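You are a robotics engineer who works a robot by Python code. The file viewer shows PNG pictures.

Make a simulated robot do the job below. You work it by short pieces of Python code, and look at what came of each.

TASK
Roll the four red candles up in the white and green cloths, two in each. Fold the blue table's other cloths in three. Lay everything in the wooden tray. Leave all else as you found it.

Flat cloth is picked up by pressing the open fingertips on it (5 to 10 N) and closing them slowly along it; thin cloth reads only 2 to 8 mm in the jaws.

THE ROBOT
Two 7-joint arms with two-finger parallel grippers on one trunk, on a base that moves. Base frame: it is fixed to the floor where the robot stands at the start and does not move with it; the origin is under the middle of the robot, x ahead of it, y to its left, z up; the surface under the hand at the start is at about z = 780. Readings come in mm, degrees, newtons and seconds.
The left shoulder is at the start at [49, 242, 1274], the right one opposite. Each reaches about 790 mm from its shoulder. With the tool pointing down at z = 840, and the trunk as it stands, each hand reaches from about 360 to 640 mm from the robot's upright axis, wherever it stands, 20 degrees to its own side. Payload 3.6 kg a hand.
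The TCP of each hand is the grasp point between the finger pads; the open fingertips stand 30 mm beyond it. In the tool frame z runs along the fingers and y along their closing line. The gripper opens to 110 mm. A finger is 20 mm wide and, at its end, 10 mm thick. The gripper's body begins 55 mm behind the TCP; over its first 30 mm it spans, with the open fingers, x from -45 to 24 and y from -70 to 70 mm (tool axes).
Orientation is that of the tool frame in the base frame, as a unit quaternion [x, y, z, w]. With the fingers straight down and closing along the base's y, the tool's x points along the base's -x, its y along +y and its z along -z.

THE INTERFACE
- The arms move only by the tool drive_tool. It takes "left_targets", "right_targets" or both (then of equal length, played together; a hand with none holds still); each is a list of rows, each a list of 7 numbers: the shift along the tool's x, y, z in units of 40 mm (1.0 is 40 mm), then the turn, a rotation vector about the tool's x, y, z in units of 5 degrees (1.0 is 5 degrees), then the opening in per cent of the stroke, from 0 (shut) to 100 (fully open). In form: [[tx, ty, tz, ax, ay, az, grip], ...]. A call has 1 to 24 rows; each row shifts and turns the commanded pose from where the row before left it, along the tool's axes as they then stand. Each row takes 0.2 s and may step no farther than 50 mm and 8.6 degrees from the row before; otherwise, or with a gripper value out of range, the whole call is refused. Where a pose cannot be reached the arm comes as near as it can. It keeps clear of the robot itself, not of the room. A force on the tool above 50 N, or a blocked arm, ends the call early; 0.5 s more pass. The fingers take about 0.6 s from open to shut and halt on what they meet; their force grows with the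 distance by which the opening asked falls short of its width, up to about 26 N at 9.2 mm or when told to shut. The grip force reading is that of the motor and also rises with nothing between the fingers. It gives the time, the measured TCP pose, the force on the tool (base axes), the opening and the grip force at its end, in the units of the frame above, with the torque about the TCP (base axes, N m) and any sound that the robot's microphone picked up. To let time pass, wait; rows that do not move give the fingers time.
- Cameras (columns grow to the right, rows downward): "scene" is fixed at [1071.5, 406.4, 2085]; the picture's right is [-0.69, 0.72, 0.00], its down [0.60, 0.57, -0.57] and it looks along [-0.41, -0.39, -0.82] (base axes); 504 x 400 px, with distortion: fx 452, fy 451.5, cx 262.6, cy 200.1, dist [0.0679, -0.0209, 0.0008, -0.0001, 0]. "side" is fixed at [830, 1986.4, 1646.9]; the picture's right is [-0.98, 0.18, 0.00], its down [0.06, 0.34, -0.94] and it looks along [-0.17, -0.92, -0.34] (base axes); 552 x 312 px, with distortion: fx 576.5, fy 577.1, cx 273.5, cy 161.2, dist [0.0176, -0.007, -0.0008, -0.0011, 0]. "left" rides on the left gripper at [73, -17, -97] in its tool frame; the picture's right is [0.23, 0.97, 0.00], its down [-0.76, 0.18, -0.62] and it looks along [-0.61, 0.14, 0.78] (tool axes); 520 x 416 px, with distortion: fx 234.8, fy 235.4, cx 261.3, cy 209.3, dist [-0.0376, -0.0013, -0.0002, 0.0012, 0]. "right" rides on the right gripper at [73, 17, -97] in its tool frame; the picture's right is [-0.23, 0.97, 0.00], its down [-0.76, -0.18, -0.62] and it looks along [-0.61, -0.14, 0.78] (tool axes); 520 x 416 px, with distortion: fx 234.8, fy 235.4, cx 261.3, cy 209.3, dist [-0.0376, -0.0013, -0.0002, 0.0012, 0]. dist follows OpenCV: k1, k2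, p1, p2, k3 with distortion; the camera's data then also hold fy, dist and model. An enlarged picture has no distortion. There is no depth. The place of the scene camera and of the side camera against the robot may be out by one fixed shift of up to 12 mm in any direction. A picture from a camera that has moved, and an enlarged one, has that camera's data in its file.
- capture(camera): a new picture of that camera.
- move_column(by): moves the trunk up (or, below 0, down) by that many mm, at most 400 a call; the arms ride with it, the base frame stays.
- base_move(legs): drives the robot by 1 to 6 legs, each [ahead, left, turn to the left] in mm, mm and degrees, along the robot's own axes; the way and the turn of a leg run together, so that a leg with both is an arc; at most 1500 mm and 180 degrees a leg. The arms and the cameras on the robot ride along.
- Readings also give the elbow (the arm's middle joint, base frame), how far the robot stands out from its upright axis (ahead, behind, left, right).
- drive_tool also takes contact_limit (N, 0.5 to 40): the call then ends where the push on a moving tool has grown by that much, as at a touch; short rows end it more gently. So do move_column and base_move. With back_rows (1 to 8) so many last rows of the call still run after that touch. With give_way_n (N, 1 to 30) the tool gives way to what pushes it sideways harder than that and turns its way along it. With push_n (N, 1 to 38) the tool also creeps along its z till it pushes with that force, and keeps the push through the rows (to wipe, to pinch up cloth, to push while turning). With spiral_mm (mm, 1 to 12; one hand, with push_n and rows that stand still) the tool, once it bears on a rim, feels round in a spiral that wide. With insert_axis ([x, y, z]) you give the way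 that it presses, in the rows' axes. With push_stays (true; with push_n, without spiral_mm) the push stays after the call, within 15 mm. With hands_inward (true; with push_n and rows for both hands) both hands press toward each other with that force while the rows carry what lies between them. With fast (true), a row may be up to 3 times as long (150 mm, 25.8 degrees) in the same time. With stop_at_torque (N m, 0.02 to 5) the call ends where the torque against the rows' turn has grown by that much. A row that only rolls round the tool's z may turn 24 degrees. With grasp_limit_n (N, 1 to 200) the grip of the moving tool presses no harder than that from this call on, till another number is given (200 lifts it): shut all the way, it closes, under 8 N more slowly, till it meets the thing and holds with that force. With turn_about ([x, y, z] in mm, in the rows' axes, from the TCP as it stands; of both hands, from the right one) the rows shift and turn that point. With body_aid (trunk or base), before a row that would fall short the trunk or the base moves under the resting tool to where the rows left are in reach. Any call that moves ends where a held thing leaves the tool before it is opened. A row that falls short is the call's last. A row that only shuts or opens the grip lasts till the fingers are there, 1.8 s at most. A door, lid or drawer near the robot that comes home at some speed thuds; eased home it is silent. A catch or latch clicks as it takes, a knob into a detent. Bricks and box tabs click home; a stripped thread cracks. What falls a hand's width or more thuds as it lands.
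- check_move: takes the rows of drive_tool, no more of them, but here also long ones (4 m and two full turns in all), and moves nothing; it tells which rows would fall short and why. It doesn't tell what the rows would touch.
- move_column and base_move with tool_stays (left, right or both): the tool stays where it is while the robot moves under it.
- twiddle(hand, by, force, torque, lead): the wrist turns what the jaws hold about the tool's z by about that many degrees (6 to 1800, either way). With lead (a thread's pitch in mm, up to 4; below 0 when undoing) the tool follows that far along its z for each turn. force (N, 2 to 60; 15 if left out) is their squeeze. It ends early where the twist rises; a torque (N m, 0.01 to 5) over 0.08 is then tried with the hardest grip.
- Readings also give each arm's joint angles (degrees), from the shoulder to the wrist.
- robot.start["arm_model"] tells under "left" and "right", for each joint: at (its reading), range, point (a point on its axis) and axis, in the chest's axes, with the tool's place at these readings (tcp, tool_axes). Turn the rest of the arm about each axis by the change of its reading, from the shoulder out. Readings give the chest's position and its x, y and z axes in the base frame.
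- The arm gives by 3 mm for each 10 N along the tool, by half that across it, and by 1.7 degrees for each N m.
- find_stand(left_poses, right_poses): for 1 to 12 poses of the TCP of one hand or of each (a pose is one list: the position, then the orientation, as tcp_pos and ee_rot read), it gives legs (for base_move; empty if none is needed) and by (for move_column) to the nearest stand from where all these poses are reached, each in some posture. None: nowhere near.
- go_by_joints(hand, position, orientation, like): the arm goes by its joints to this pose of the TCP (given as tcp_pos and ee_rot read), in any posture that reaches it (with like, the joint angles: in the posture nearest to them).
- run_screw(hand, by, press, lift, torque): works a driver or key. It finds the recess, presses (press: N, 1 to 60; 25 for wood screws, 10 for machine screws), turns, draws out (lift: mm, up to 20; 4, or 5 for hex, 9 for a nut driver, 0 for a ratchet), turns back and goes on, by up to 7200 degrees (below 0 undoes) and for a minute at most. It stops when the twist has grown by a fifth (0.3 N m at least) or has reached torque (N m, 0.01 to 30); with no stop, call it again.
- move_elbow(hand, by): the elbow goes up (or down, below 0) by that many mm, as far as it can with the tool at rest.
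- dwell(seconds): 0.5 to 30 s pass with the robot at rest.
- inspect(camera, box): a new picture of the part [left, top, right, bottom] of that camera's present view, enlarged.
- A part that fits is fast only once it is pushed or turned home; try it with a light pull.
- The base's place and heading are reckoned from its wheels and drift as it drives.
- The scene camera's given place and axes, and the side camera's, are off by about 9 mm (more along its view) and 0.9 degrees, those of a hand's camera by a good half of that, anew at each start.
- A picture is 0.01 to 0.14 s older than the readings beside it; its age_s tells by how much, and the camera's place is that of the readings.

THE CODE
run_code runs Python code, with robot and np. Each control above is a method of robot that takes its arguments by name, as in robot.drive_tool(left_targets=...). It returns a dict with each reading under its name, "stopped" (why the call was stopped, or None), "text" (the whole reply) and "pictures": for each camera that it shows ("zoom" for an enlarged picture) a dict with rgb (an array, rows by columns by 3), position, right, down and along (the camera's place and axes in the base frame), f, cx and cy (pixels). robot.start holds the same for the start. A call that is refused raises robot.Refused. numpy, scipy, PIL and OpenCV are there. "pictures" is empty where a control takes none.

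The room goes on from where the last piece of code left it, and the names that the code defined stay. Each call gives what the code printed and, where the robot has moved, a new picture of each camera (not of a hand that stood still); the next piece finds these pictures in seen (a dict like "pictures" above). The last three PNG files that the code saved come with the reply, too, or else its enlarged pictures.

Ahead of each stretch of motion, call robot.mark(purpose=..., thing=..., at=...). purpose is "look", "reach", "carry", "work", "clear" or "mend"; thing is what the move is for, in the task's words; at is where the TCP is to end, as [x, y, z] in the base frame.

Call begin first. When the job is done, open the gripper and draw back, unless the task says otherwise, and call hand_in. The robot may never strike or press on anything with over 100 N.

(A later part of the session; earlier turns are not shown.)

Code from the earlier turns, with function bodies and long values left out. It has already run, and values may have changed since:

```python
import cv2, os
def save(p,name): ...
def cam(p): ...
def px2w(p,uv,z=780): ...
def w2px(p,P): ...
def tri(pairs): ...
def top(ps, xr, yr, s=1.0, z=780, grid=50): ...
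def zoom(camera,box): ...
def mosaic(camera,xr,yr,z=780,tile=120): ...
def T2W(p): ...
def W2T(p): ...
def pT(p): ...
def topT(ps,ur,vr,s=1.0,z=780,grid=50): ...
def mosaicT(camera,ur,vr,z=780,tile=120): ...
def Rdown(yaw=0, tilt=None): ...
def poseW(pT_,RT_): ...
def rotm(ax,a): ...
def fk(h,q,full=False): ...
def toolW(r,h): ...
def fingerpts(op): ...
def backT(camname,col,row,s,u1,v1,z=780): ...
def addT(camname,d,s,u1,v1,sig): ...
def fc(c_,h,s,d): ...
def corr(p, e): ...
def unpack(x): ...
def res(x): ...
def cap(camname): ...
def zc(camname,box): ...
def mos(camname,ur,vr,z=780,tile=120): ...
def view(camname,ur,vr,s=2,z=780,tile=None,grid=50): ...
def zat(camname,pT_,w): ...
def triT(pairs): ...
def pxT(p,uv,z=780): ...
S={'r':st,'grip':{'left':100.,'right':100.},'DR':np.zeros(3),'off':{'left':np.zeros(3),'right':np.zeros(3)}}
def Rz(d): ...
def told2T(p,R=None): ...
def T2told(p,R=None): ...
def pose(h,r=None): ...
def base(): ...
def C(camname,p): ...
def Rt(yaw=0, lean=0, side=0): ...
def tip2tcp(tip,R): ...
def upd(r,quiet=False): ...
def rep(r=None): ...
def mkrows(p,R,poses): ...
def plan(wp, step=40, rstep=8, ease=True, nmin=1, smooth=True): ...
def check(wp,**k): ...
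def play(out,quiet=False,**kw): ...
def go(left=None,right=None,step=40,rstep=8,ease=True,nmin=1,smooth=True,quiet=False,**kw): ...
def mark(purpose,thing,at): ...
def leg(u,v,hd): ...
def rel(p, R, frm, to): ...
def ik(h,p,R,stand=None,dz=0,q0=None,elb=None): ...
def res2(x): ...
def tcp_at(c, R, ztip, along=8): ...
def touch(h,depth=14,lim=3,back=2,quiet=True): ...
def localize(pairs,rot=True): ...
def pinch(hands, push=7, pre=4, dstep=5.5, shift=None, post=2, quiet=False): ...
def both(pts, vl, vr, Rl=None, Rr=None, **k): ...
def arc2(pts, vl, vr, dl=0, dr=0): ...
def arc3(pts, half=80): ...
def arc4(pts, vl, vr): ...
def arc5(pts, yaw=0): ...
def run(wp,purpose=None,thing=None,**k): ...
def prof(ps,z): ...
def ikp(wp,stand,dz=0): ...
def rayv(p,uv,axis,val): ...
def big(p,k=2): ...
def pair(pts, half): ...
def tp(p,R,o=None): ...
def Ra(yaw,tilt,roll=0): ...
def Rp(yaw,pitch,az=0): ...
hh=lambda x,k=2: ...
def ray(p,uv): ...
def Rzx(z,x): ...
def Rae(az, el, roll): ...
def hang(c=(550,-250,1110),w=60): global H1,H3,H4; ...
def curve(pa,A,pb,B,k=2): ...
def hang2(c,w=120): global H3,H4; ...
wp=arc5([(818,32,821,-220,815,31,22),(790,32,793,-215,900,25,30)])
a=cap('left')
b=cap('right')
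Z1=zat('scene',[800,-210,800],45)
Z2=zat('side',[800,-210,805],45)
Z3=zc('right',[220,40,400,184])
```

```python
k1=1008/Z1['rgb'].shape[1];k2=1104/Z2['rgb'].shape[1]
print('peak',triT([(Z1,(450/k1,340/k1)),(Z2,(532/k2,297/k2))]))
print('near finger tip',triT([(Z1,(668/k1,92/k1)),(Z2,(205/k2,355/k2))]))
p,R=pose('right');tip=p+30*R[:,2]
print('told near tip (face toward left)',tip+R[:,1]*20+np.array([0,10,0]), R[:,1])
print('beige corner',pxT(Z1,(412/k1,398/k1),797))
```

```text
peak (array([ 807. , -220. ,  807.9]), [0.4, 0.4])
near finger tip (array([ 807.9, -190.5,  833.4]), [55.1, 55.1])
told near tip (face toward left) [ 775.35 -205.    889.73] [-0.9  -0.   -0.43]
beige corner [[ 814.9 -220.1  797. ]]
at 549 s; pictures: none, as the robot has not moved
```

```python
rep()
save(view('side',(580,950),(420,880),2,795,grid=50),'t1.png')
save(big(zat('side',[770,640,800],200)),'t2.png')
save(big(zat('scene',[765,515,795],130)),'t3.png')
```

```text
t 549.1 stopped: None base [ 72.1 -79.7  -0.3] chest z 1169.7
  l tcp [777.6  32.2 927.2] z [ 0.42  0.   -0.91] y [0.91 0.   0.42] F [-0.3  0.2  0.2] op 29.9 ff 0.1 elb [ 453.  202. 1077.] q [ 80  12 -66  57  74 -91 -22]
  r tcp [ 780.6 -215.   925.4] z [ 0.43  0.   -0.9 ] y [-0.9  -0.   -0.43] F [ 0.3  0.7 -0.6] op 29.8 ff 0.0 elb [ 444. -358. 1049.] q [  74   11  -49   60   66 -100  -26]
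   left joints allow a turn about the tool's z of : [150.0, -200.0]
   right joints allow a turn about the tool's z of : [230.0, -150.0]
at 549 s; pictures: t1.png, t2.png, t3.png
```

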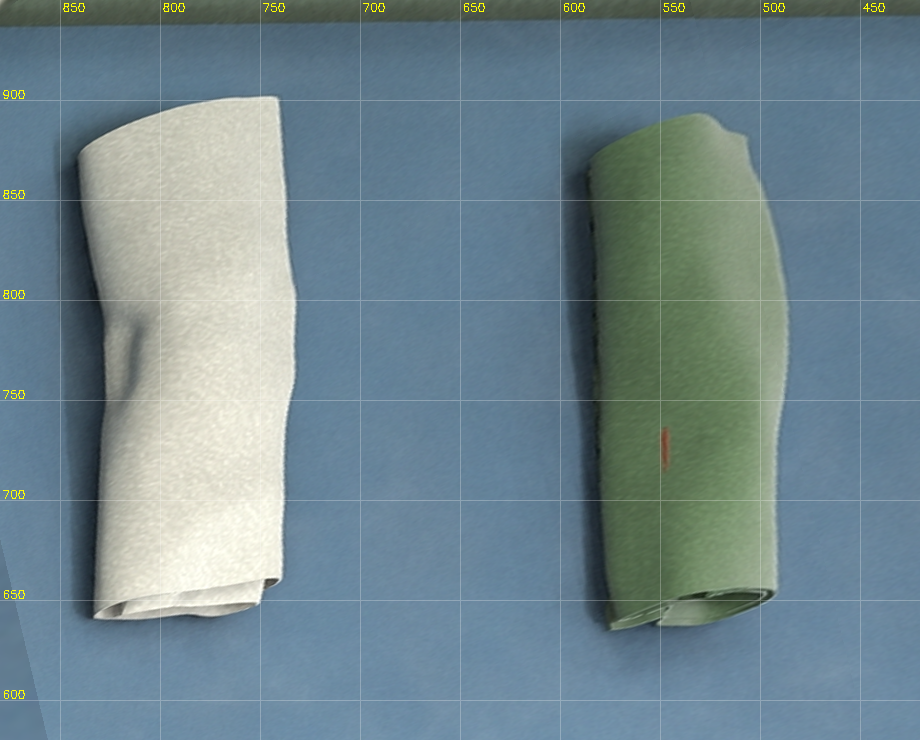

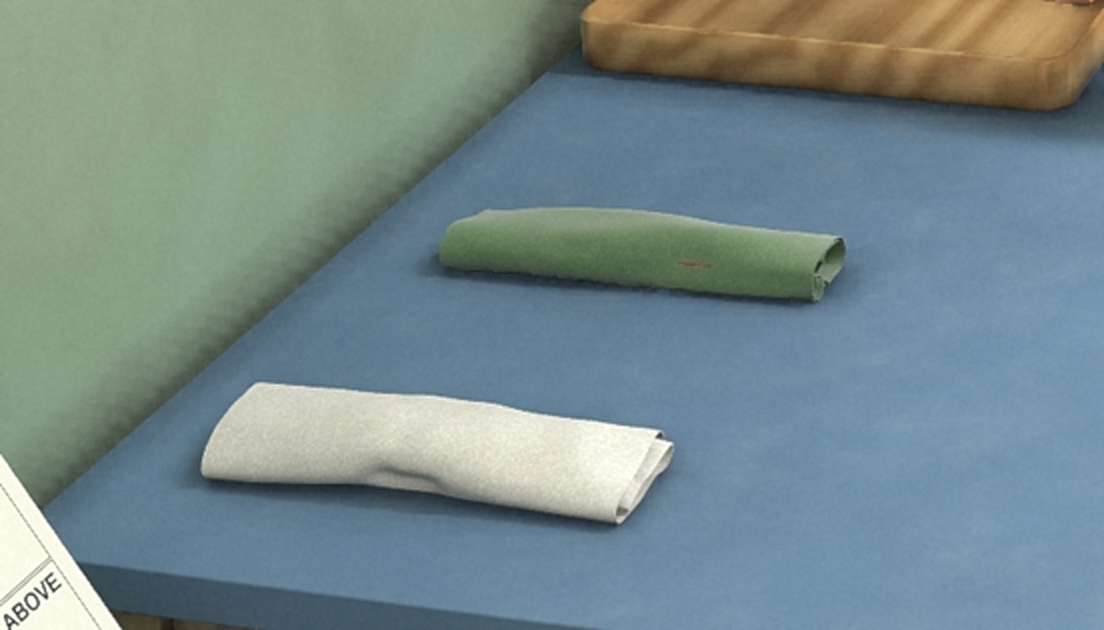

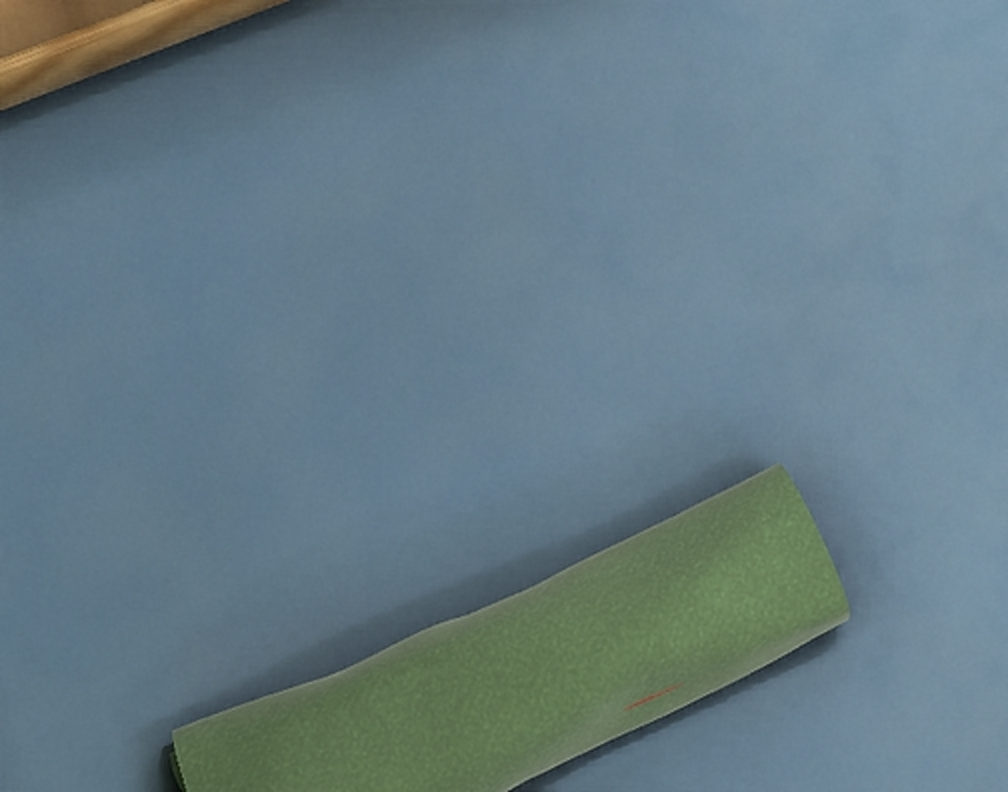

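```python
save(big(zat('side',[690,530,795],60)),'t1.png')
save(big(zat('side',[680,775,795],70)),'t2.png')
save(big(zat('scene',[715,525,795],55)),'t3.png')
```

```text
at 549 s; pictures: t1.png, t2.png, t3.png
```

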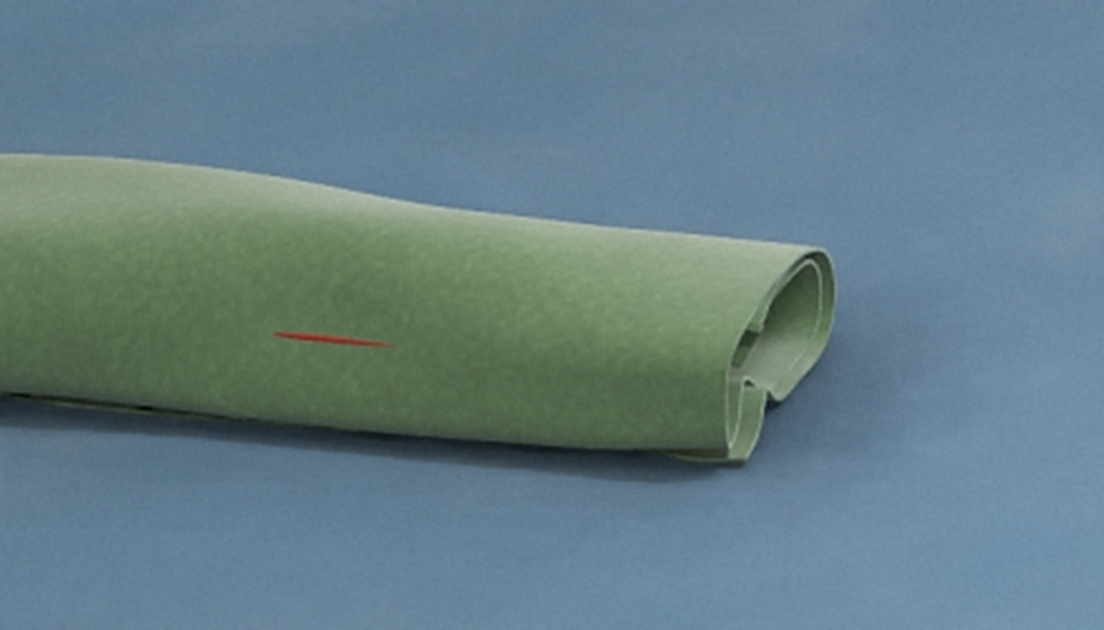

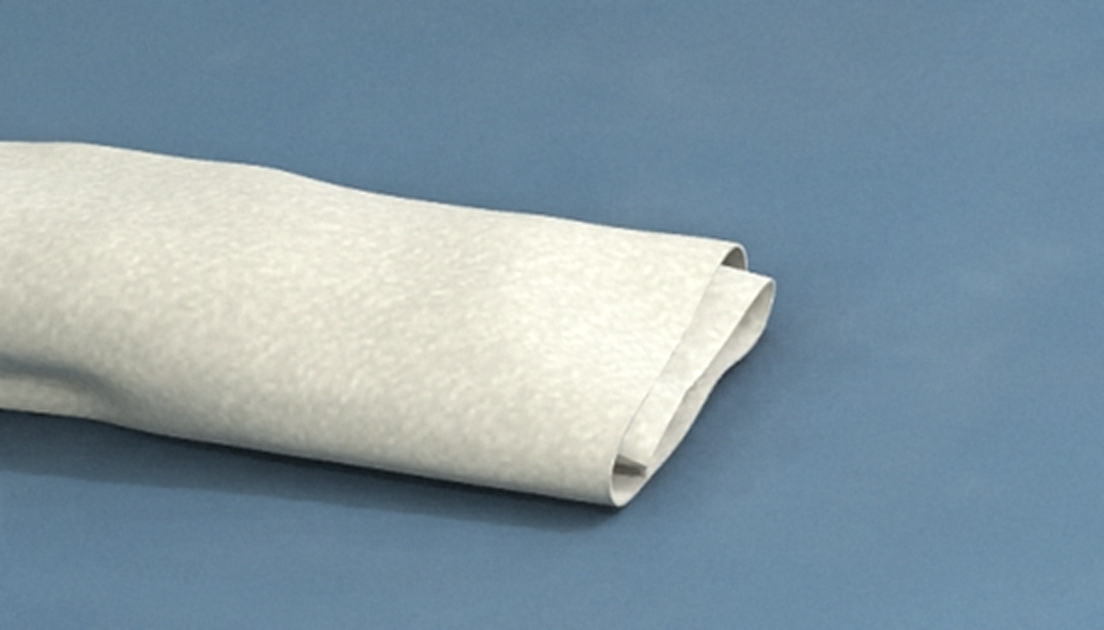

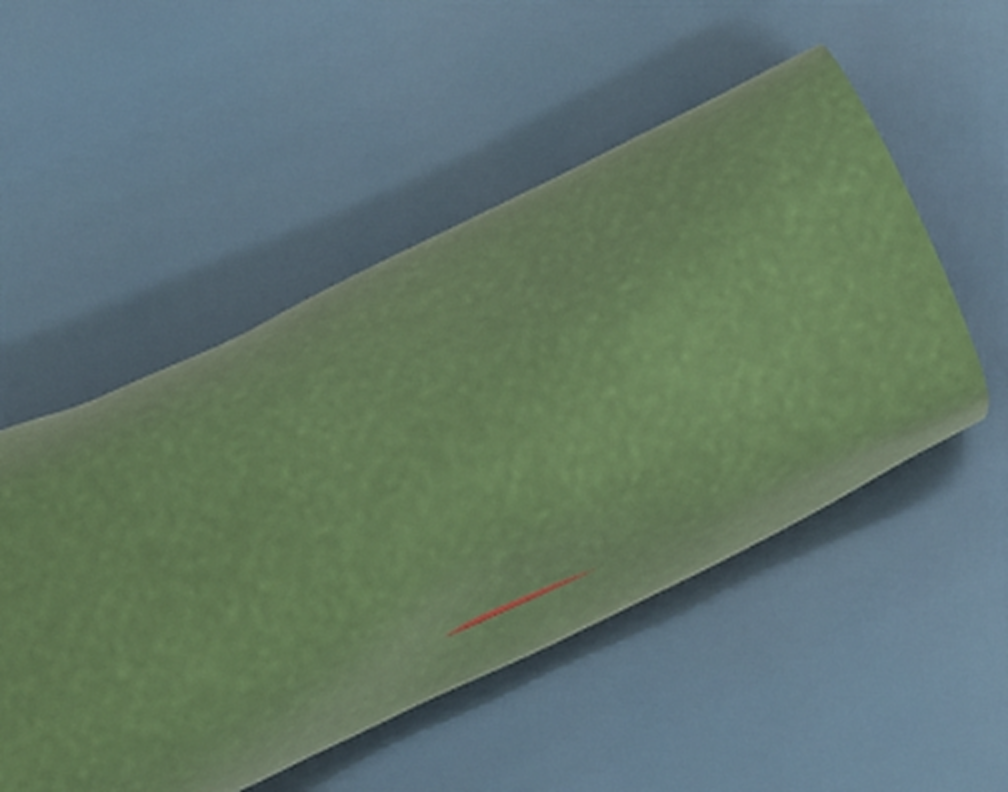

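```python
R25=Rt(0,25)
def gp(c,z,R=R25,o=None): return (tcp_at(c,R,z,12),R,o)
for stand in ((74,642,0),):
    ikp({'left':[gp((772,770),880),gp((772,770),783),gp((772,770),900)],'right':[gp((765,515),880),gp((765,515),783),gp((765,515),900)]},stand)
for vb in (160,230,300):
    print('base v',vb)
    ikp({'right':[gp((765,vb-127),900),gp((765,165),840),gp((765,110),786)],'left':[gp((765,vb+128),900),gp((765,235),850),gp((765,185),786)]},(74,vb,0))
```

```text
l [764. 770. 907.] [ 73.  12. -54.  61.  66. -97.  66.] 0.0 [ 442.  924. 1043.]
l [764. 770. 810.] [ 68.   8. -58.  49.  58. -78.  58.] 0.0 [ 431.  906. 1016.]
l [764. 770. 927.] [ 75.  12. -55.  62.  69. -99.  68.] 0.0 [ 446.  928. 1053.]
r [757. 515. 907.] [  62.    3.  -29.   65.   50. -108.   59.] 0.0 [424. 400. 999.]
r [757. 515. 810.] [ 59.   3. -35.  54.  42. -87.  52.] 0.0 [411. 401. 980.]
r [757. 515. 927.] [  64.    2.  -28.   66.   51. -112.   61.] 0.0 [ 427.  403. 1005.]
base v 160
r [757.  33. 927.] [  64.    2.  -28.   66.   51. -112.   61.] 0.0 [ 427.  -79. 1005.]
r [757. 165. 867.] [ 71. -14. -39.  37.  39. -88.  62.] 0.0 [ 431.   13. 1043.]
r [757. 110. 813.] [ 64.  -7. -40.  42.  39. -82.  57.] 0.0 [ 423.  -26. 1007.]
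l [757. 288. 927.] [  74.   13.  -54.   65.   70. -101.   70.] 0.0 [ 443.  450. 1048.]
l [757. 235. 877.] [ 73.   5. -58.  55.  62. -92.  69.] 0.0 [ 443.  405. 1039.]
l [757. 185. 813.] [ 73.  -8. -63.  33.  55. -74.  62.] 0.0 [ 436.  335. 1040.]
base v 230
r [757. 103. 927.] [  64.    2.  -28.   66.   51. -112.   61.] 0.0 [ 427.   -9. 1005.]
r [757. 165. 867.] [ 64.  -4. -35.  54.  43. -96.  60.] 0.0 [ 425.   28. 1005.]
r [757. 110. 813.] [ 59.   3. -36.  53.  42. -87.  53.] 0.0 [412.  -7. 983.]
l [757. 358. 927.] [  74.   13.  -54.   65.   70. -101.   70.] 0.0 [ 443.  520. 1048.]
l [757. 235. 877.] [ 77.  -7. -61.  40.  60. -86.  69.] 0.0 [ 445.  407. 1061.]
l [757. 185. 813.] [ 80. -22. -91.  11.  78. -59.  59.] 13.9 [ 419.  329. 1072.]
base v 300
r [757. 173. 927.] [  64.    2.  -28.   66.   51. -112.   61.] 0.0 [ 427.   61. 1005.]
r [757. 165. 867.] [  60.    4.  -31.   62.   47. -100.   56.] 0.0 [416.  52. 987.]
r [757. 110. 813.] [ 56.  10. -31.  59.  46. -88.  47.] 0.0 [402.  21. 973.]
l [757. 428. 927.] [  74.   13.  -54.   65.   70. -101.   70.] 0.0 [ 443.  590. 1048.]
l [757. 235. 877.] [ 86. -22. -90.  17.  83. -69.  64.] 9.6 [ 429.  399. 1103.]
l [757. 185. 813.] [ 78. -22. -90.  21.  69. -57.  69.] 42.9 [ 418.  399. 1067.]
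at 549 s; pictures: none, as the robot has not moved
```

```python
w=arc5([(0,0,797,-222,835,25,0),(0,0,801,-222,804,25,0),(0,0,811,-222,798,27,0),(0,0,821,-222,797,29,0)])
run({'right':w['right']},'work','smooth the fold of the purple cloth',step=14)
w=arc5([(0,0,822,-222,825,29,0)])
pl,Rl=pose('left')
wp={'right':w['right']+[gp((765,-207),905,o=88)],'left':[(pl+[0,1,0.5],Rl,32),gp((765,48),905,o=88)]}
run(wp,'clear','purple cloth',step=35)
Z1=zat('scene',[760,-90,790],150);Z2=zat('side',[770,-100,800],100)
save(big(Z1),'t1.png');save(big(Z2),'t2.png')
a=cap('left');b=cap('right')
save(np.hstack([topT([a],(580,960),(-60,280),1.6,787,50),topT([b],(580,960),(-300,40),1.6,787,50)]),'t3.png')
```

```text
t 551.4 stopped: None base [ 72.1 -79.7  -0.3] chest z 1169.7
  l tcp [777.7  32.1 926.9] z [ 0.42  0.   -0.91] y [0.91 0.   0.42] F [-0.3  0.4  0.2] op 29.9 ff 0.0 elb [ 453.  202. 1077.] q [ 80  12 -66  57  74 -91 -22]
  r tcp [ 806.2 -221.6  823.3] z [ 0.48 -0.   -0.88] y [-0.88  0.   -0.48] F [-0.   0.3 -0.4] op 0.0 ff 7.0 elb [ 439. -326. 1033.] q [ 71   5 -54  39  53 -71 -40]
   right joints allow a turn about the tool's z of : [230.0, -130.0]
t 554.7 stopped: None base [ 72.1 -79.7  -0.3] chest z 1170.0
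  l tcp [758.   47.7 932.2] z [ 0.42 -0.01 -0.91] y [ 0.01  1.   -0.  ] F [-0.4  0.2  0.3] op 89.1 ff 0.0 elb [ 441.  224. 1052.] q [  74   16  -57   67   72 -100   70]
  r tcp [ 756.7 -208.1  931.7] z [ 0.42 -0.   -0.91] y [ 0.  1. -0.] F [-0.1  0.3  0. ] op 87.9 ff 0.0 elb [ 426. -338. 1011.] q [  65    6  -34   69   58 -113   66]
   left joints allow a turn about the tool's z of : [240.0, -140.0]
   right joints allow a turn about the tool's z of : [140.0, -240.0]
at 555 s; pictures: scene, right, left, side, t1.png, t2.png, t3.png
```

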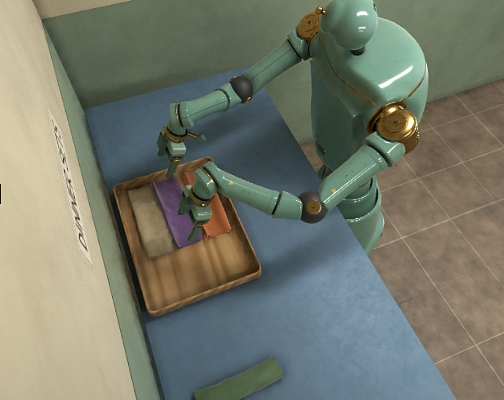

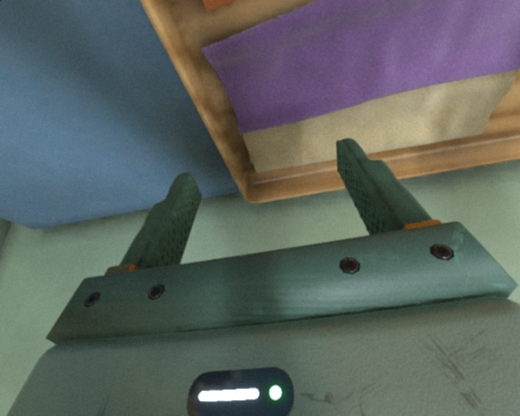

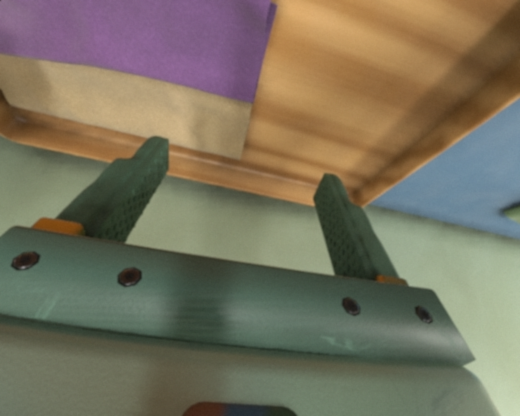

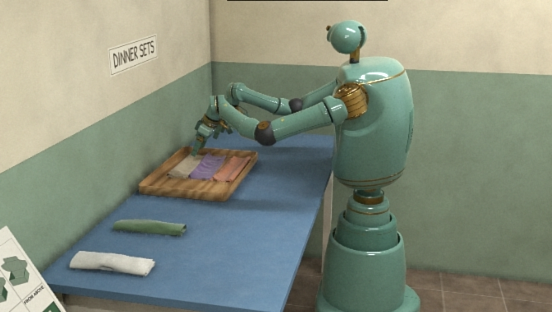

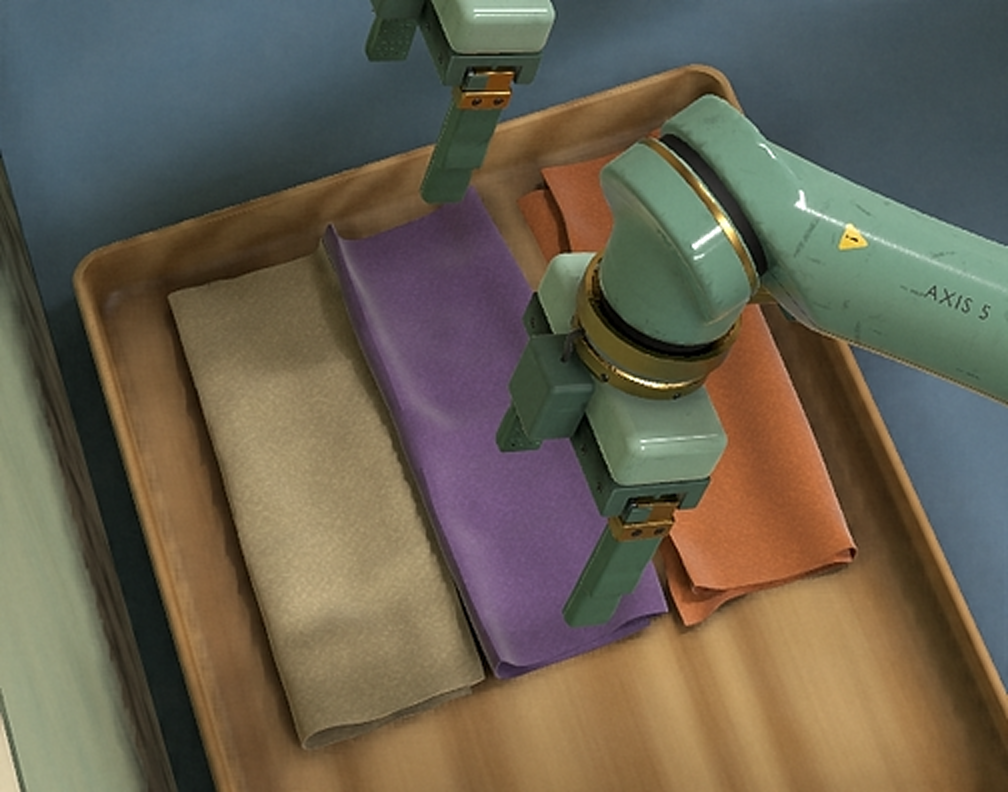

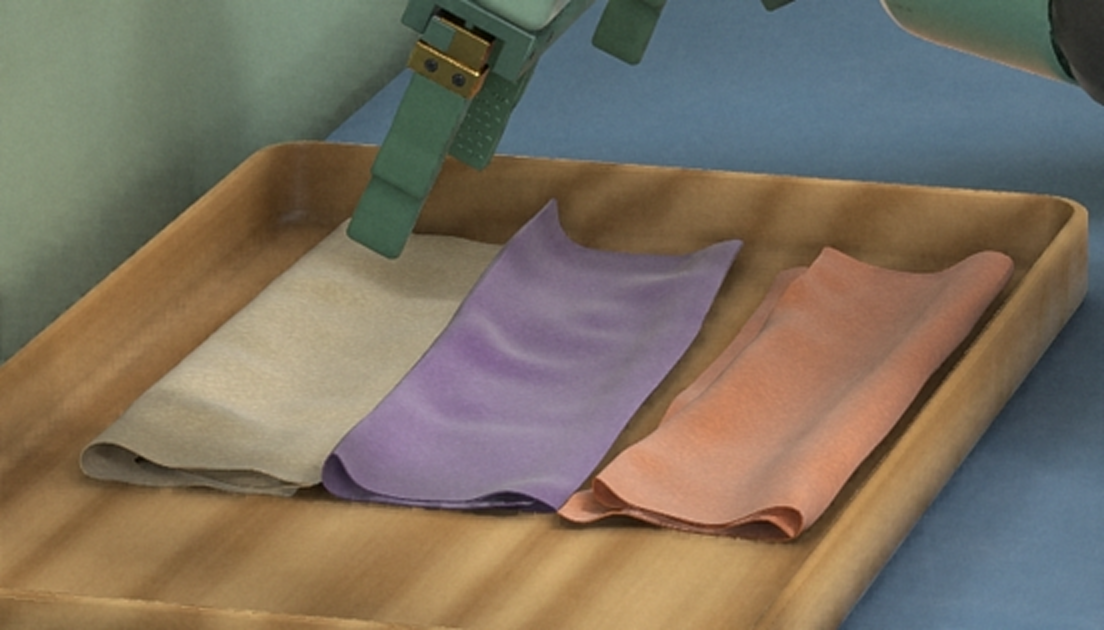

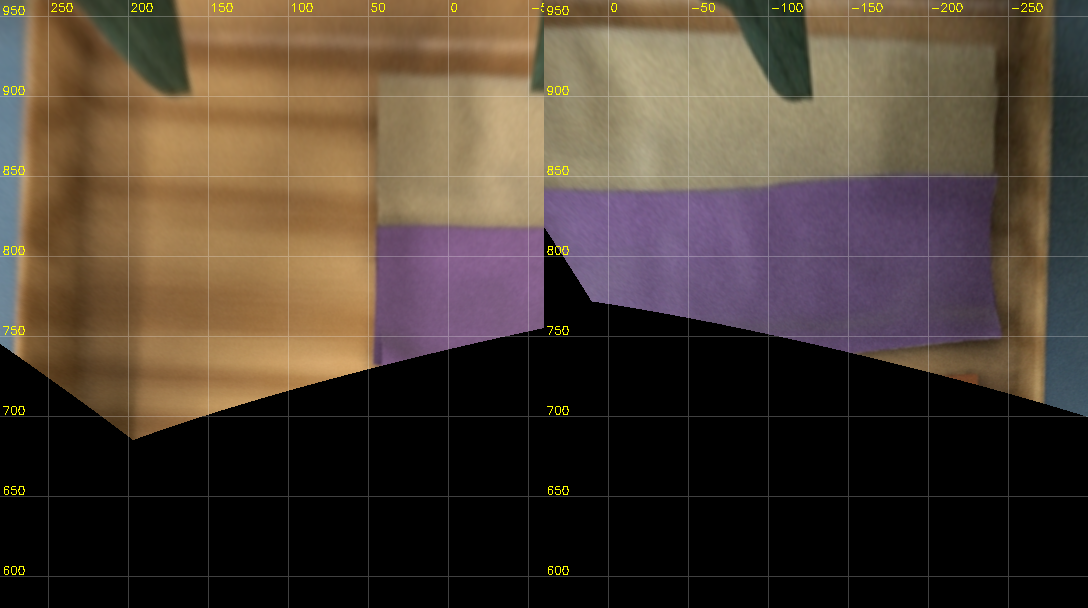

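```python
print(S['r']['text'][:1500])
save(big(cap('side')),'t1.png')
save(big(zc('side',[230,170,470,306])),'t2.png')
p=cap('side')
for q in ([247,890,780],[247,890,500],[72,642,300],[72,642,700],[300,840,600]): print(q,np.round(w2px(p,T2W(np.array(q,float)))))
```

```text
t: 554.7
left_tcp_pos: [717.0, -280.1, 925.5]
left_ee_rot: [0.214, 0.953, -0.05, 0.211]
left_wrist_force: [-0.3, 0.3, 0.3]
left_torque: [-0.05, -0.02, -0.05]
left_opening: 89.1
left_finger_force: 0.0
left_joint angles: [74.4, 16.0, -56.8, 67.4, 72.1, -99.7, 70.4]
left_elbow: [505.0, 5.0, 1052.0]
right_tcp_pos: [600.9, -515.9, 934.6]
right_ee_rot: [0.211, 0.953, -0.049, 0.212]
right_wrist_force: [0.0, 0.3, 0.0]
right_torque: [-0.02, 0.0, -0.02]
right_opening: 87.9
right_finger_force: 0.0
right_joint angles: [65.1, 5.8, -34.0, 69.1, 57.9, -113.1, 65.9]
right_elbow: [254.9, -497.8, 1011.1]
left joints allow a turn about the tool's z of: [240.0, -140.0]
right joints allow a turn about the tool's z of: [140.0, -240.0]
trunk travel left (down, up): [-283.0, 480.0]
robot x, y, heading: [42.5, -114.4, -25.3]
stands out: [700.0, 320.0, 380.0, 320.0]
chest position: [100.9, -142.3, 1170.0]
chest axes: [[0.8937, -0.4177, -0.1635], [0.4234, 0.9059, 0.0001], [0.1481, -0.0693, 0.9865]]
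[247, 890, 780] [[277. 310.]]
[247, 890, 500] [[276. 397.]]
[72, 642, 300] [[346. 402.]]
[72, 642, 700] [[352. 294.]]
[300, 840, 600] [[262. 353.]]
at 555 s; pictures: t1.png, t2.png
```

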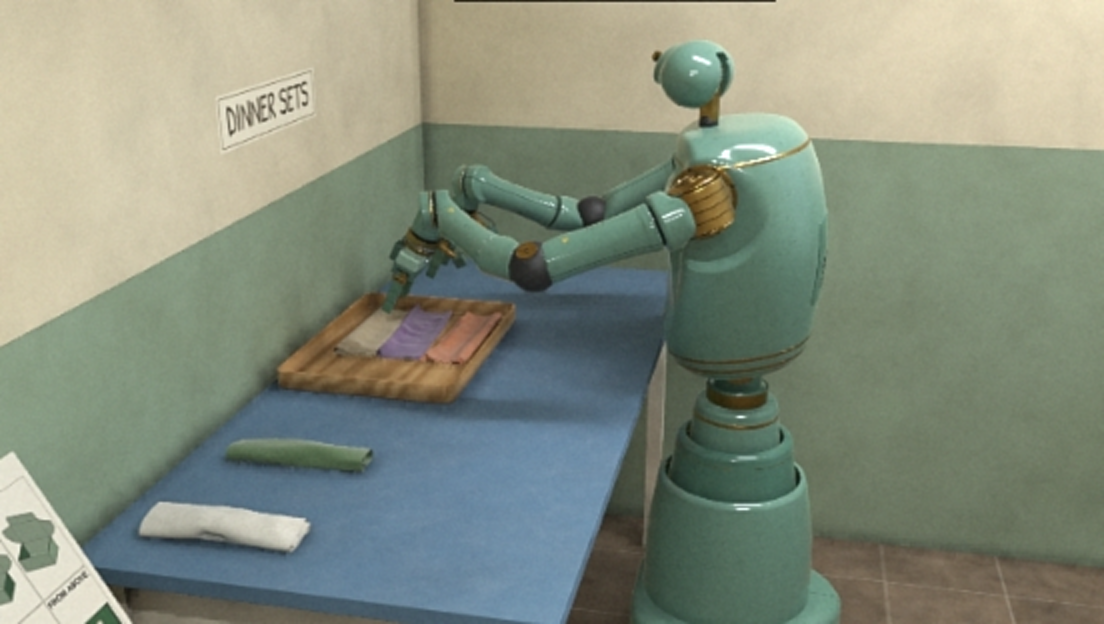

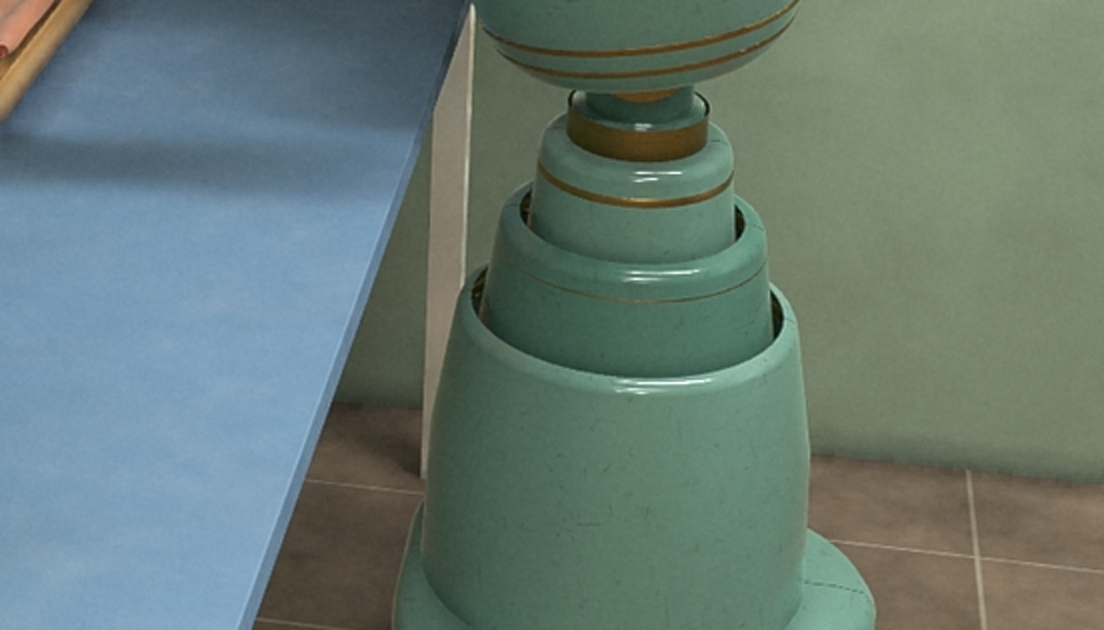

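```python
save(view('scene',(-400,400),(-500,400),1,150,grid=100),'t1.png')
save(big(zc('side',[0,200,200,312])),'t2.png')
ikp({'left':[gp((772,770),783)],'right':[gp((765,515),783),gp((765,515),900)]},(72,560,0))
ikp({'left':[gp((772,770),783)],'right':[gp((765,515),783),gp((765,515),900)]},(72,530,0))
```

```text
l [764. 770. 810.] [ 67.  19. -59.  54.  64. -76.  52.] 0.0 [ 419.  881. 1018.]
r [757. 515. 810.] [ 66.  -6. -46.  38.  43. -79.  58.] 0.0 [ 426.  375. 1017.]
r [757. 515. 927.] [  71.   -5.  -39.   55.   52. -105.   67.] 0.0 [ 439.  362. 1038.]
l [764. 770. 810.] [ 67.  22. -58.  54.  65. -75.  49.] 0.0 [ 414.  867. 1018.]
r [757. 515. 810.] [ 70. -12. -48.  28.  41. -74.  57.] 0.0 [ 428.  378. 1038.]
r [757. 515. 927.] [  73.   -9.  -40.   48.   50. -102.   67.] 0.0 [ 440.  356. 1051.]
at 555 s; pictures: t1.png, t2.png
```

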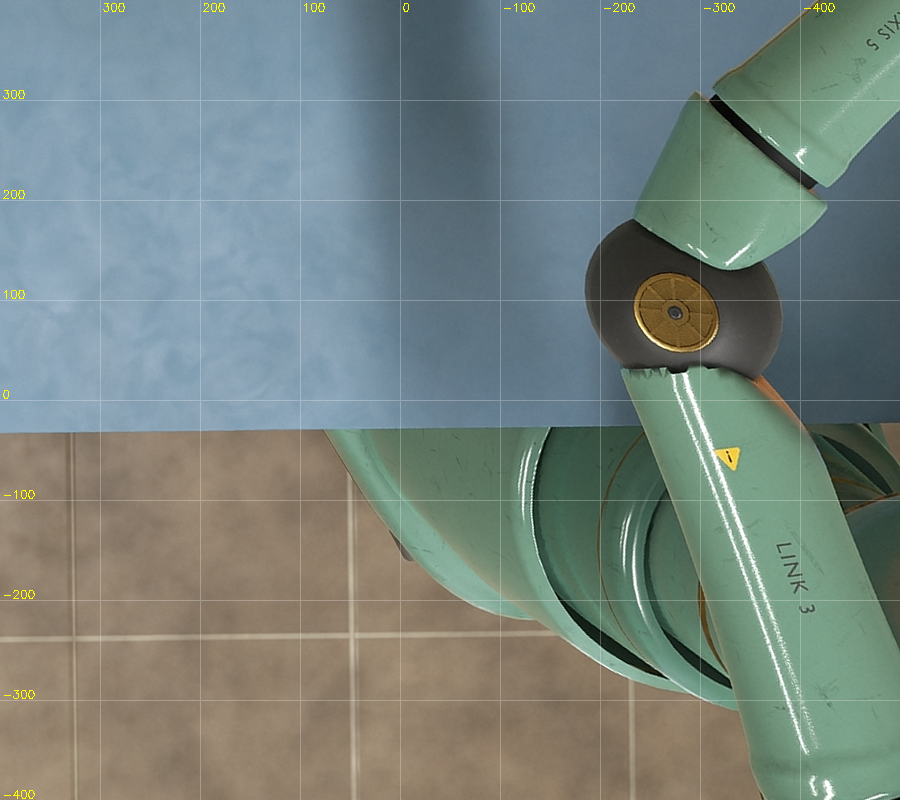

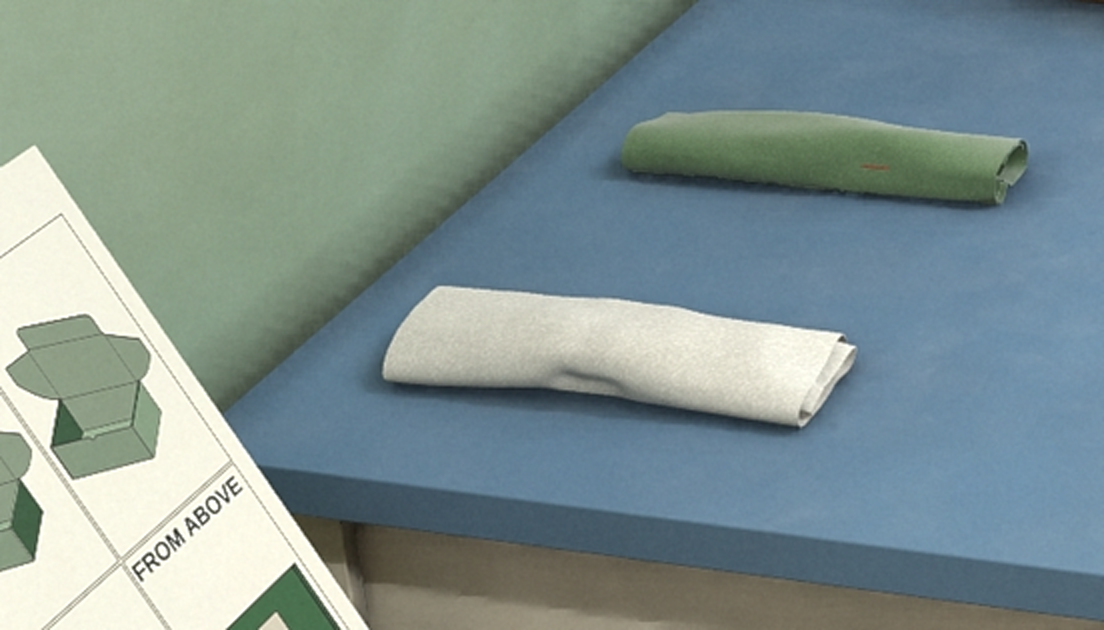

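```python
mark('reach','white and green rolls',[757,688,932])
upd(robot.base_move(legs=[leg(68,562,0)]))
a=cap('left');b=cap('right')
save(np.hstack([topT([a],(640,1000),(600,920),1.6,790,50),topT([b],(640,1000),(230,600),1.6,790,50)]),'t3.png')
save(big(zat('side',[760,640,850],220)),'t2.png')
```

```text
t 558.4 stopped: None base [ 72.4 573.1   0.2] chest z 1170.3
  l tcp [752.  704.2 932.4] z [ 0.42 -0.01 -0.91] y [ 0.    1.   -0.01] F [-0.2  0.2  0.2] op 89.1 ff 0.0 elb [ 434.  878. 1052.] q [  74   16  -57   67   72 -100   70]
  r tcp [752.3 449.2 931.8] z [ 0.42 -0.   -0.91] y [-0.01  1.   -0.01] F [-0.2  0.7 -0.5] op 87.9 ff 0.2 elb [ 422.  316. 1011.] q [  65    6  -34   69   58 -113   66]
at 558 s; pictures: scene, right, left, side, t3.png, t2.png
```

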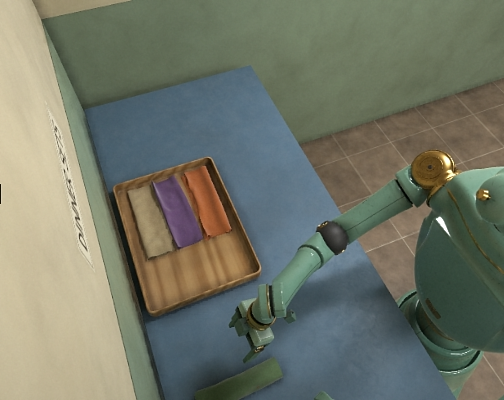

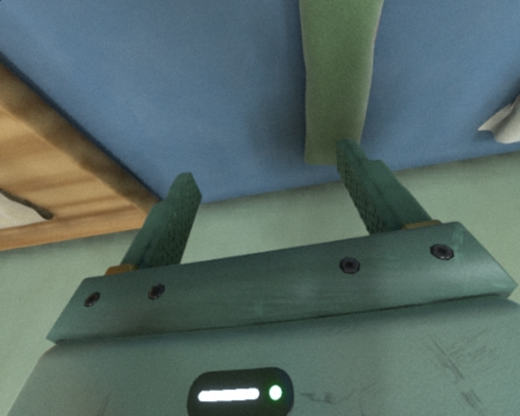

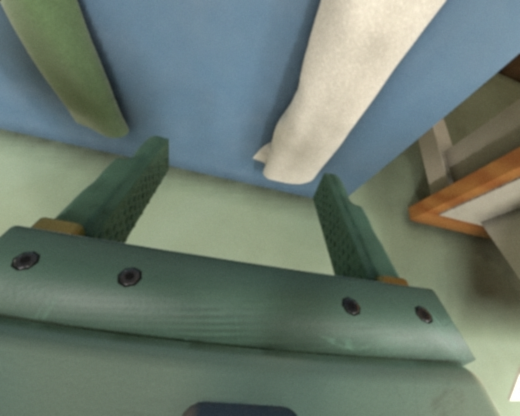

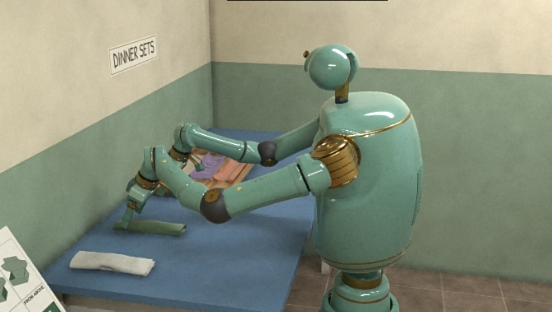

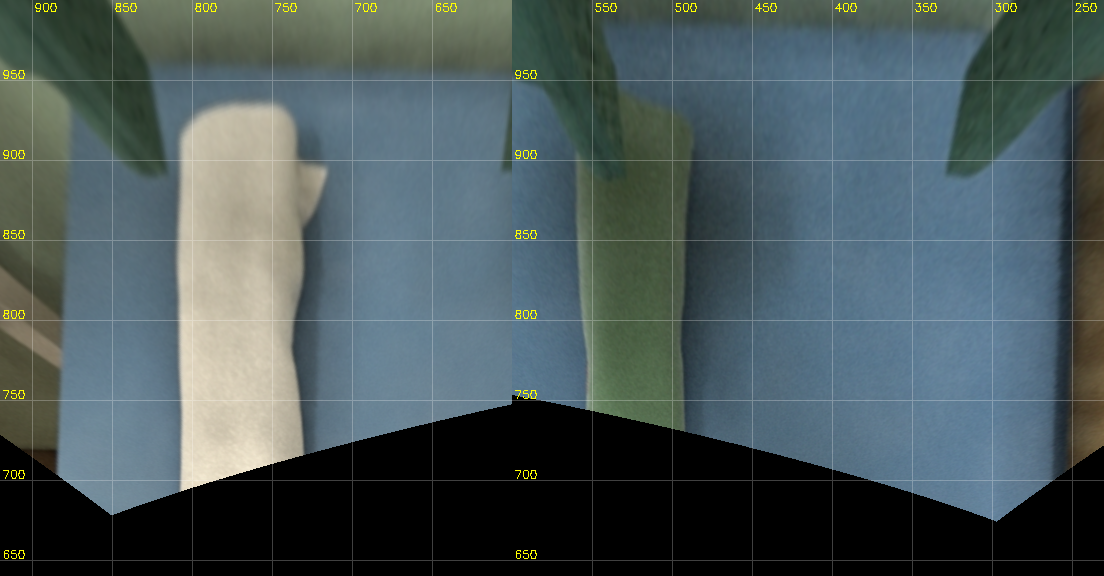

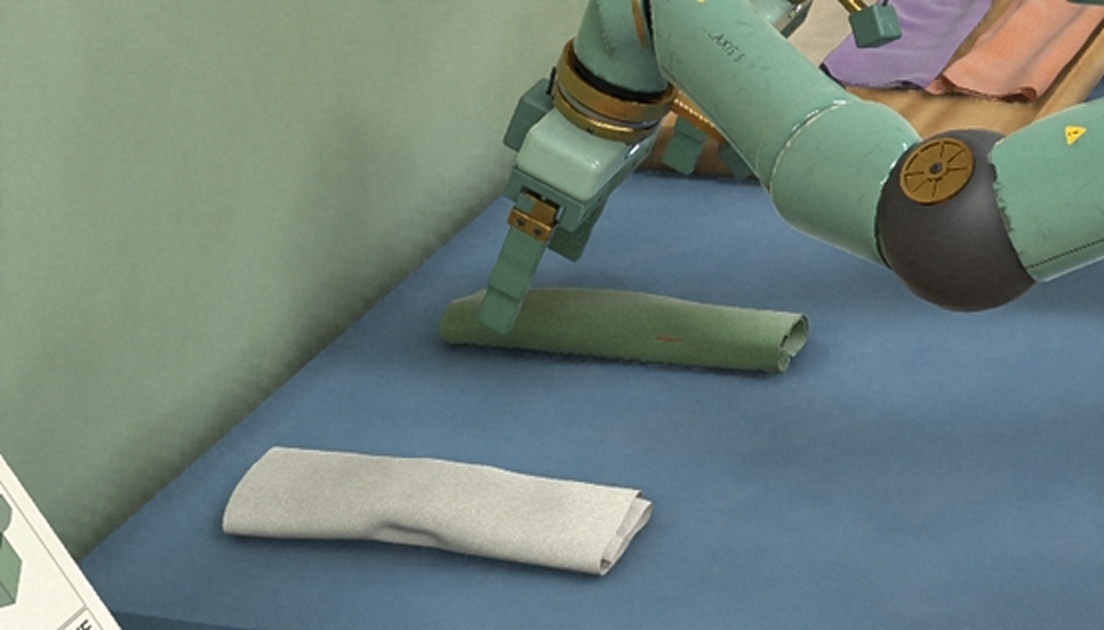

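```python
def tipmarks(pic,h):
    p,R=pose(h);o=S['r'][h+'_opening'];img=big(pic).copy();k=img.shape[1]/pic['rgb'].shape[1]
    for sy in(-1,1):
        pts=[p+30*R[:,2]+sy*(o/2+d)*R[:,1]+sx*10*R[:,0] for sx,d in((-1,0),(1,0),(1,10),(-1,10))]
        uv=np.array([w2px(pic,T2W(q)).ravel() for q in pts])*k+(k-1)/2
        cv2.polylines(img,[uv.round().astype(np.int32)],True,(255,0,0),1)
    return img
import cv2
pl,Rl=pose('left');pr,Rr=pose('right')
A1=zat('side',pl+30*Rl[:,2]-[0,0,40],100);A2=zat('scene',pr+30*Rr[:,2],80)
save(tipmarks(A1,'left'),'t1.png');save(tipmarks(A2,'right'),'t2.png')
save(view('scene',(560,960),(-270,600),1.25,790,grid=50),'t3.png')
```

```text
at 558 s; pictures: t1.png, t2.png, t3.png
```

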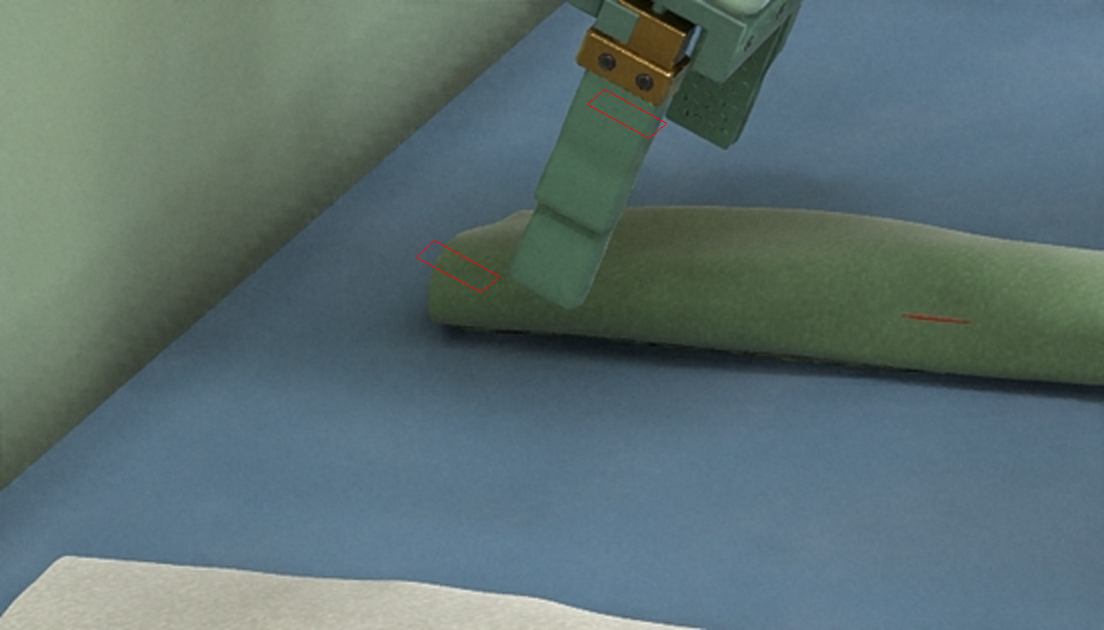

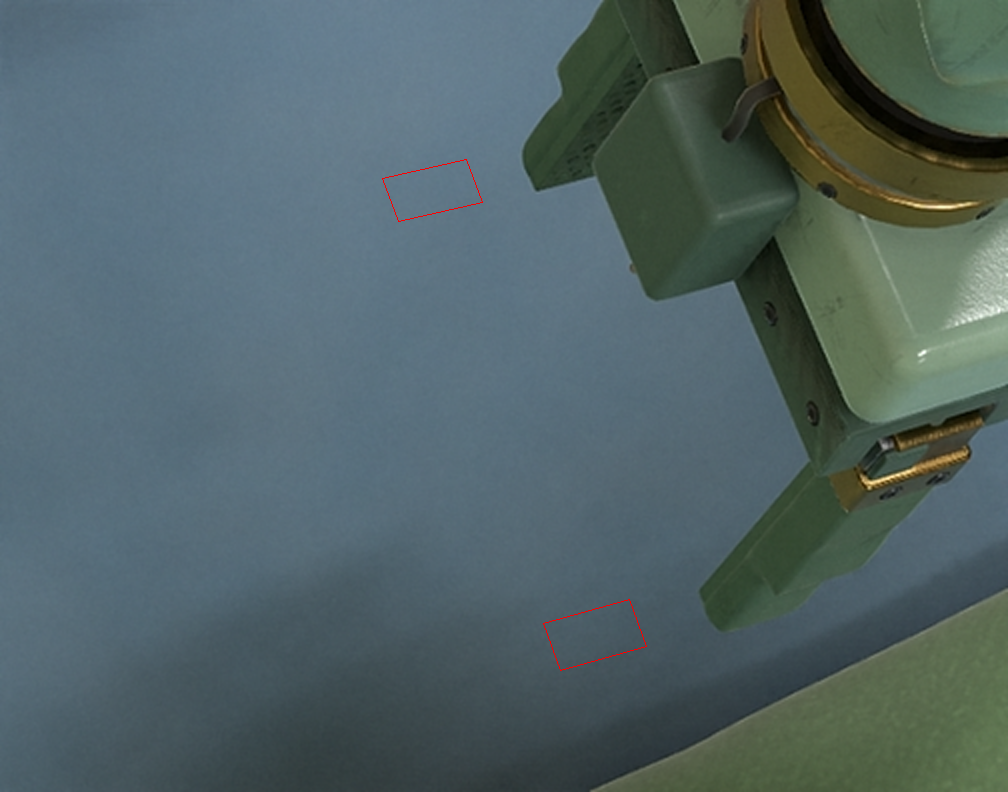

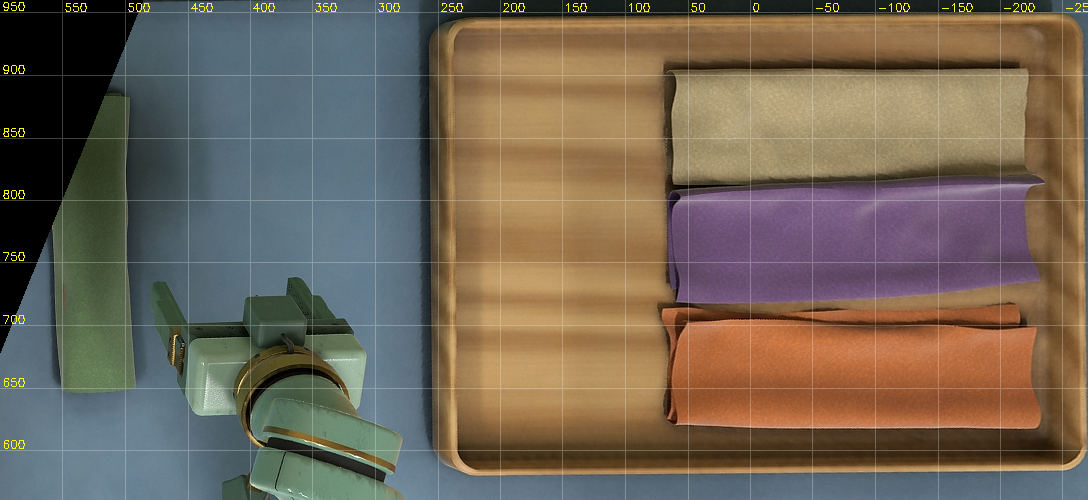

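```python
localize([((700,600),(673,600))],rot=False)
mark('reach','white and green rolls',[752,704,932])
upd(robot.base_move(legs=[leg(72,base()[1],base()[2])]))
pl,Rl=pose('left');pr,Rr=pose('right')
A1=zat('side',pl+30*Rl[:,2]-[0,0,40],100);A2=zat('scene',pr+30*Rr[:,2],80)
save(tipmarks(A1,'left'),'t1.png');save(tipmarks(A2,'right'),'t2.png')
a=cap('left');b=cap('right')
save(np.hstack([topT([a],(640,1000),(660,880),2,797,25),topT([b],(640,1000),(400,620),2,797,25)]),'t3.png')
```

```text
turn 0 rest [[0.0, 0.0]] base [ 45.4 573.1   0.2]
t 559.6 stopped: None base [ 74.  573.2   0.3] chest z 1170.2
  l tcp [751.5 702.8 933.3] z [ 0.42 -0.   -0.91] y [ 0.  1. -0.] F [-0.5 -0.   0.2] op 89.1 ff 0.1 elb [ 434.  877. 1053.] q [  74   16  -57   67   72 -100   70]
  r tcp [751.5 447.7 932.5] z [ 0.43 -0.   -0.9 ] y [-0.01  1.   -0.  ] F [-0.2  0.4 -0.4] op 87.9 ff 0.0 elb [ 423.  317. 1012.] q [  65    6  -34   69   58 -113   66]
at 560 s; pictures: scene, right, left, side, t1.png, t2.png, t3.png
```

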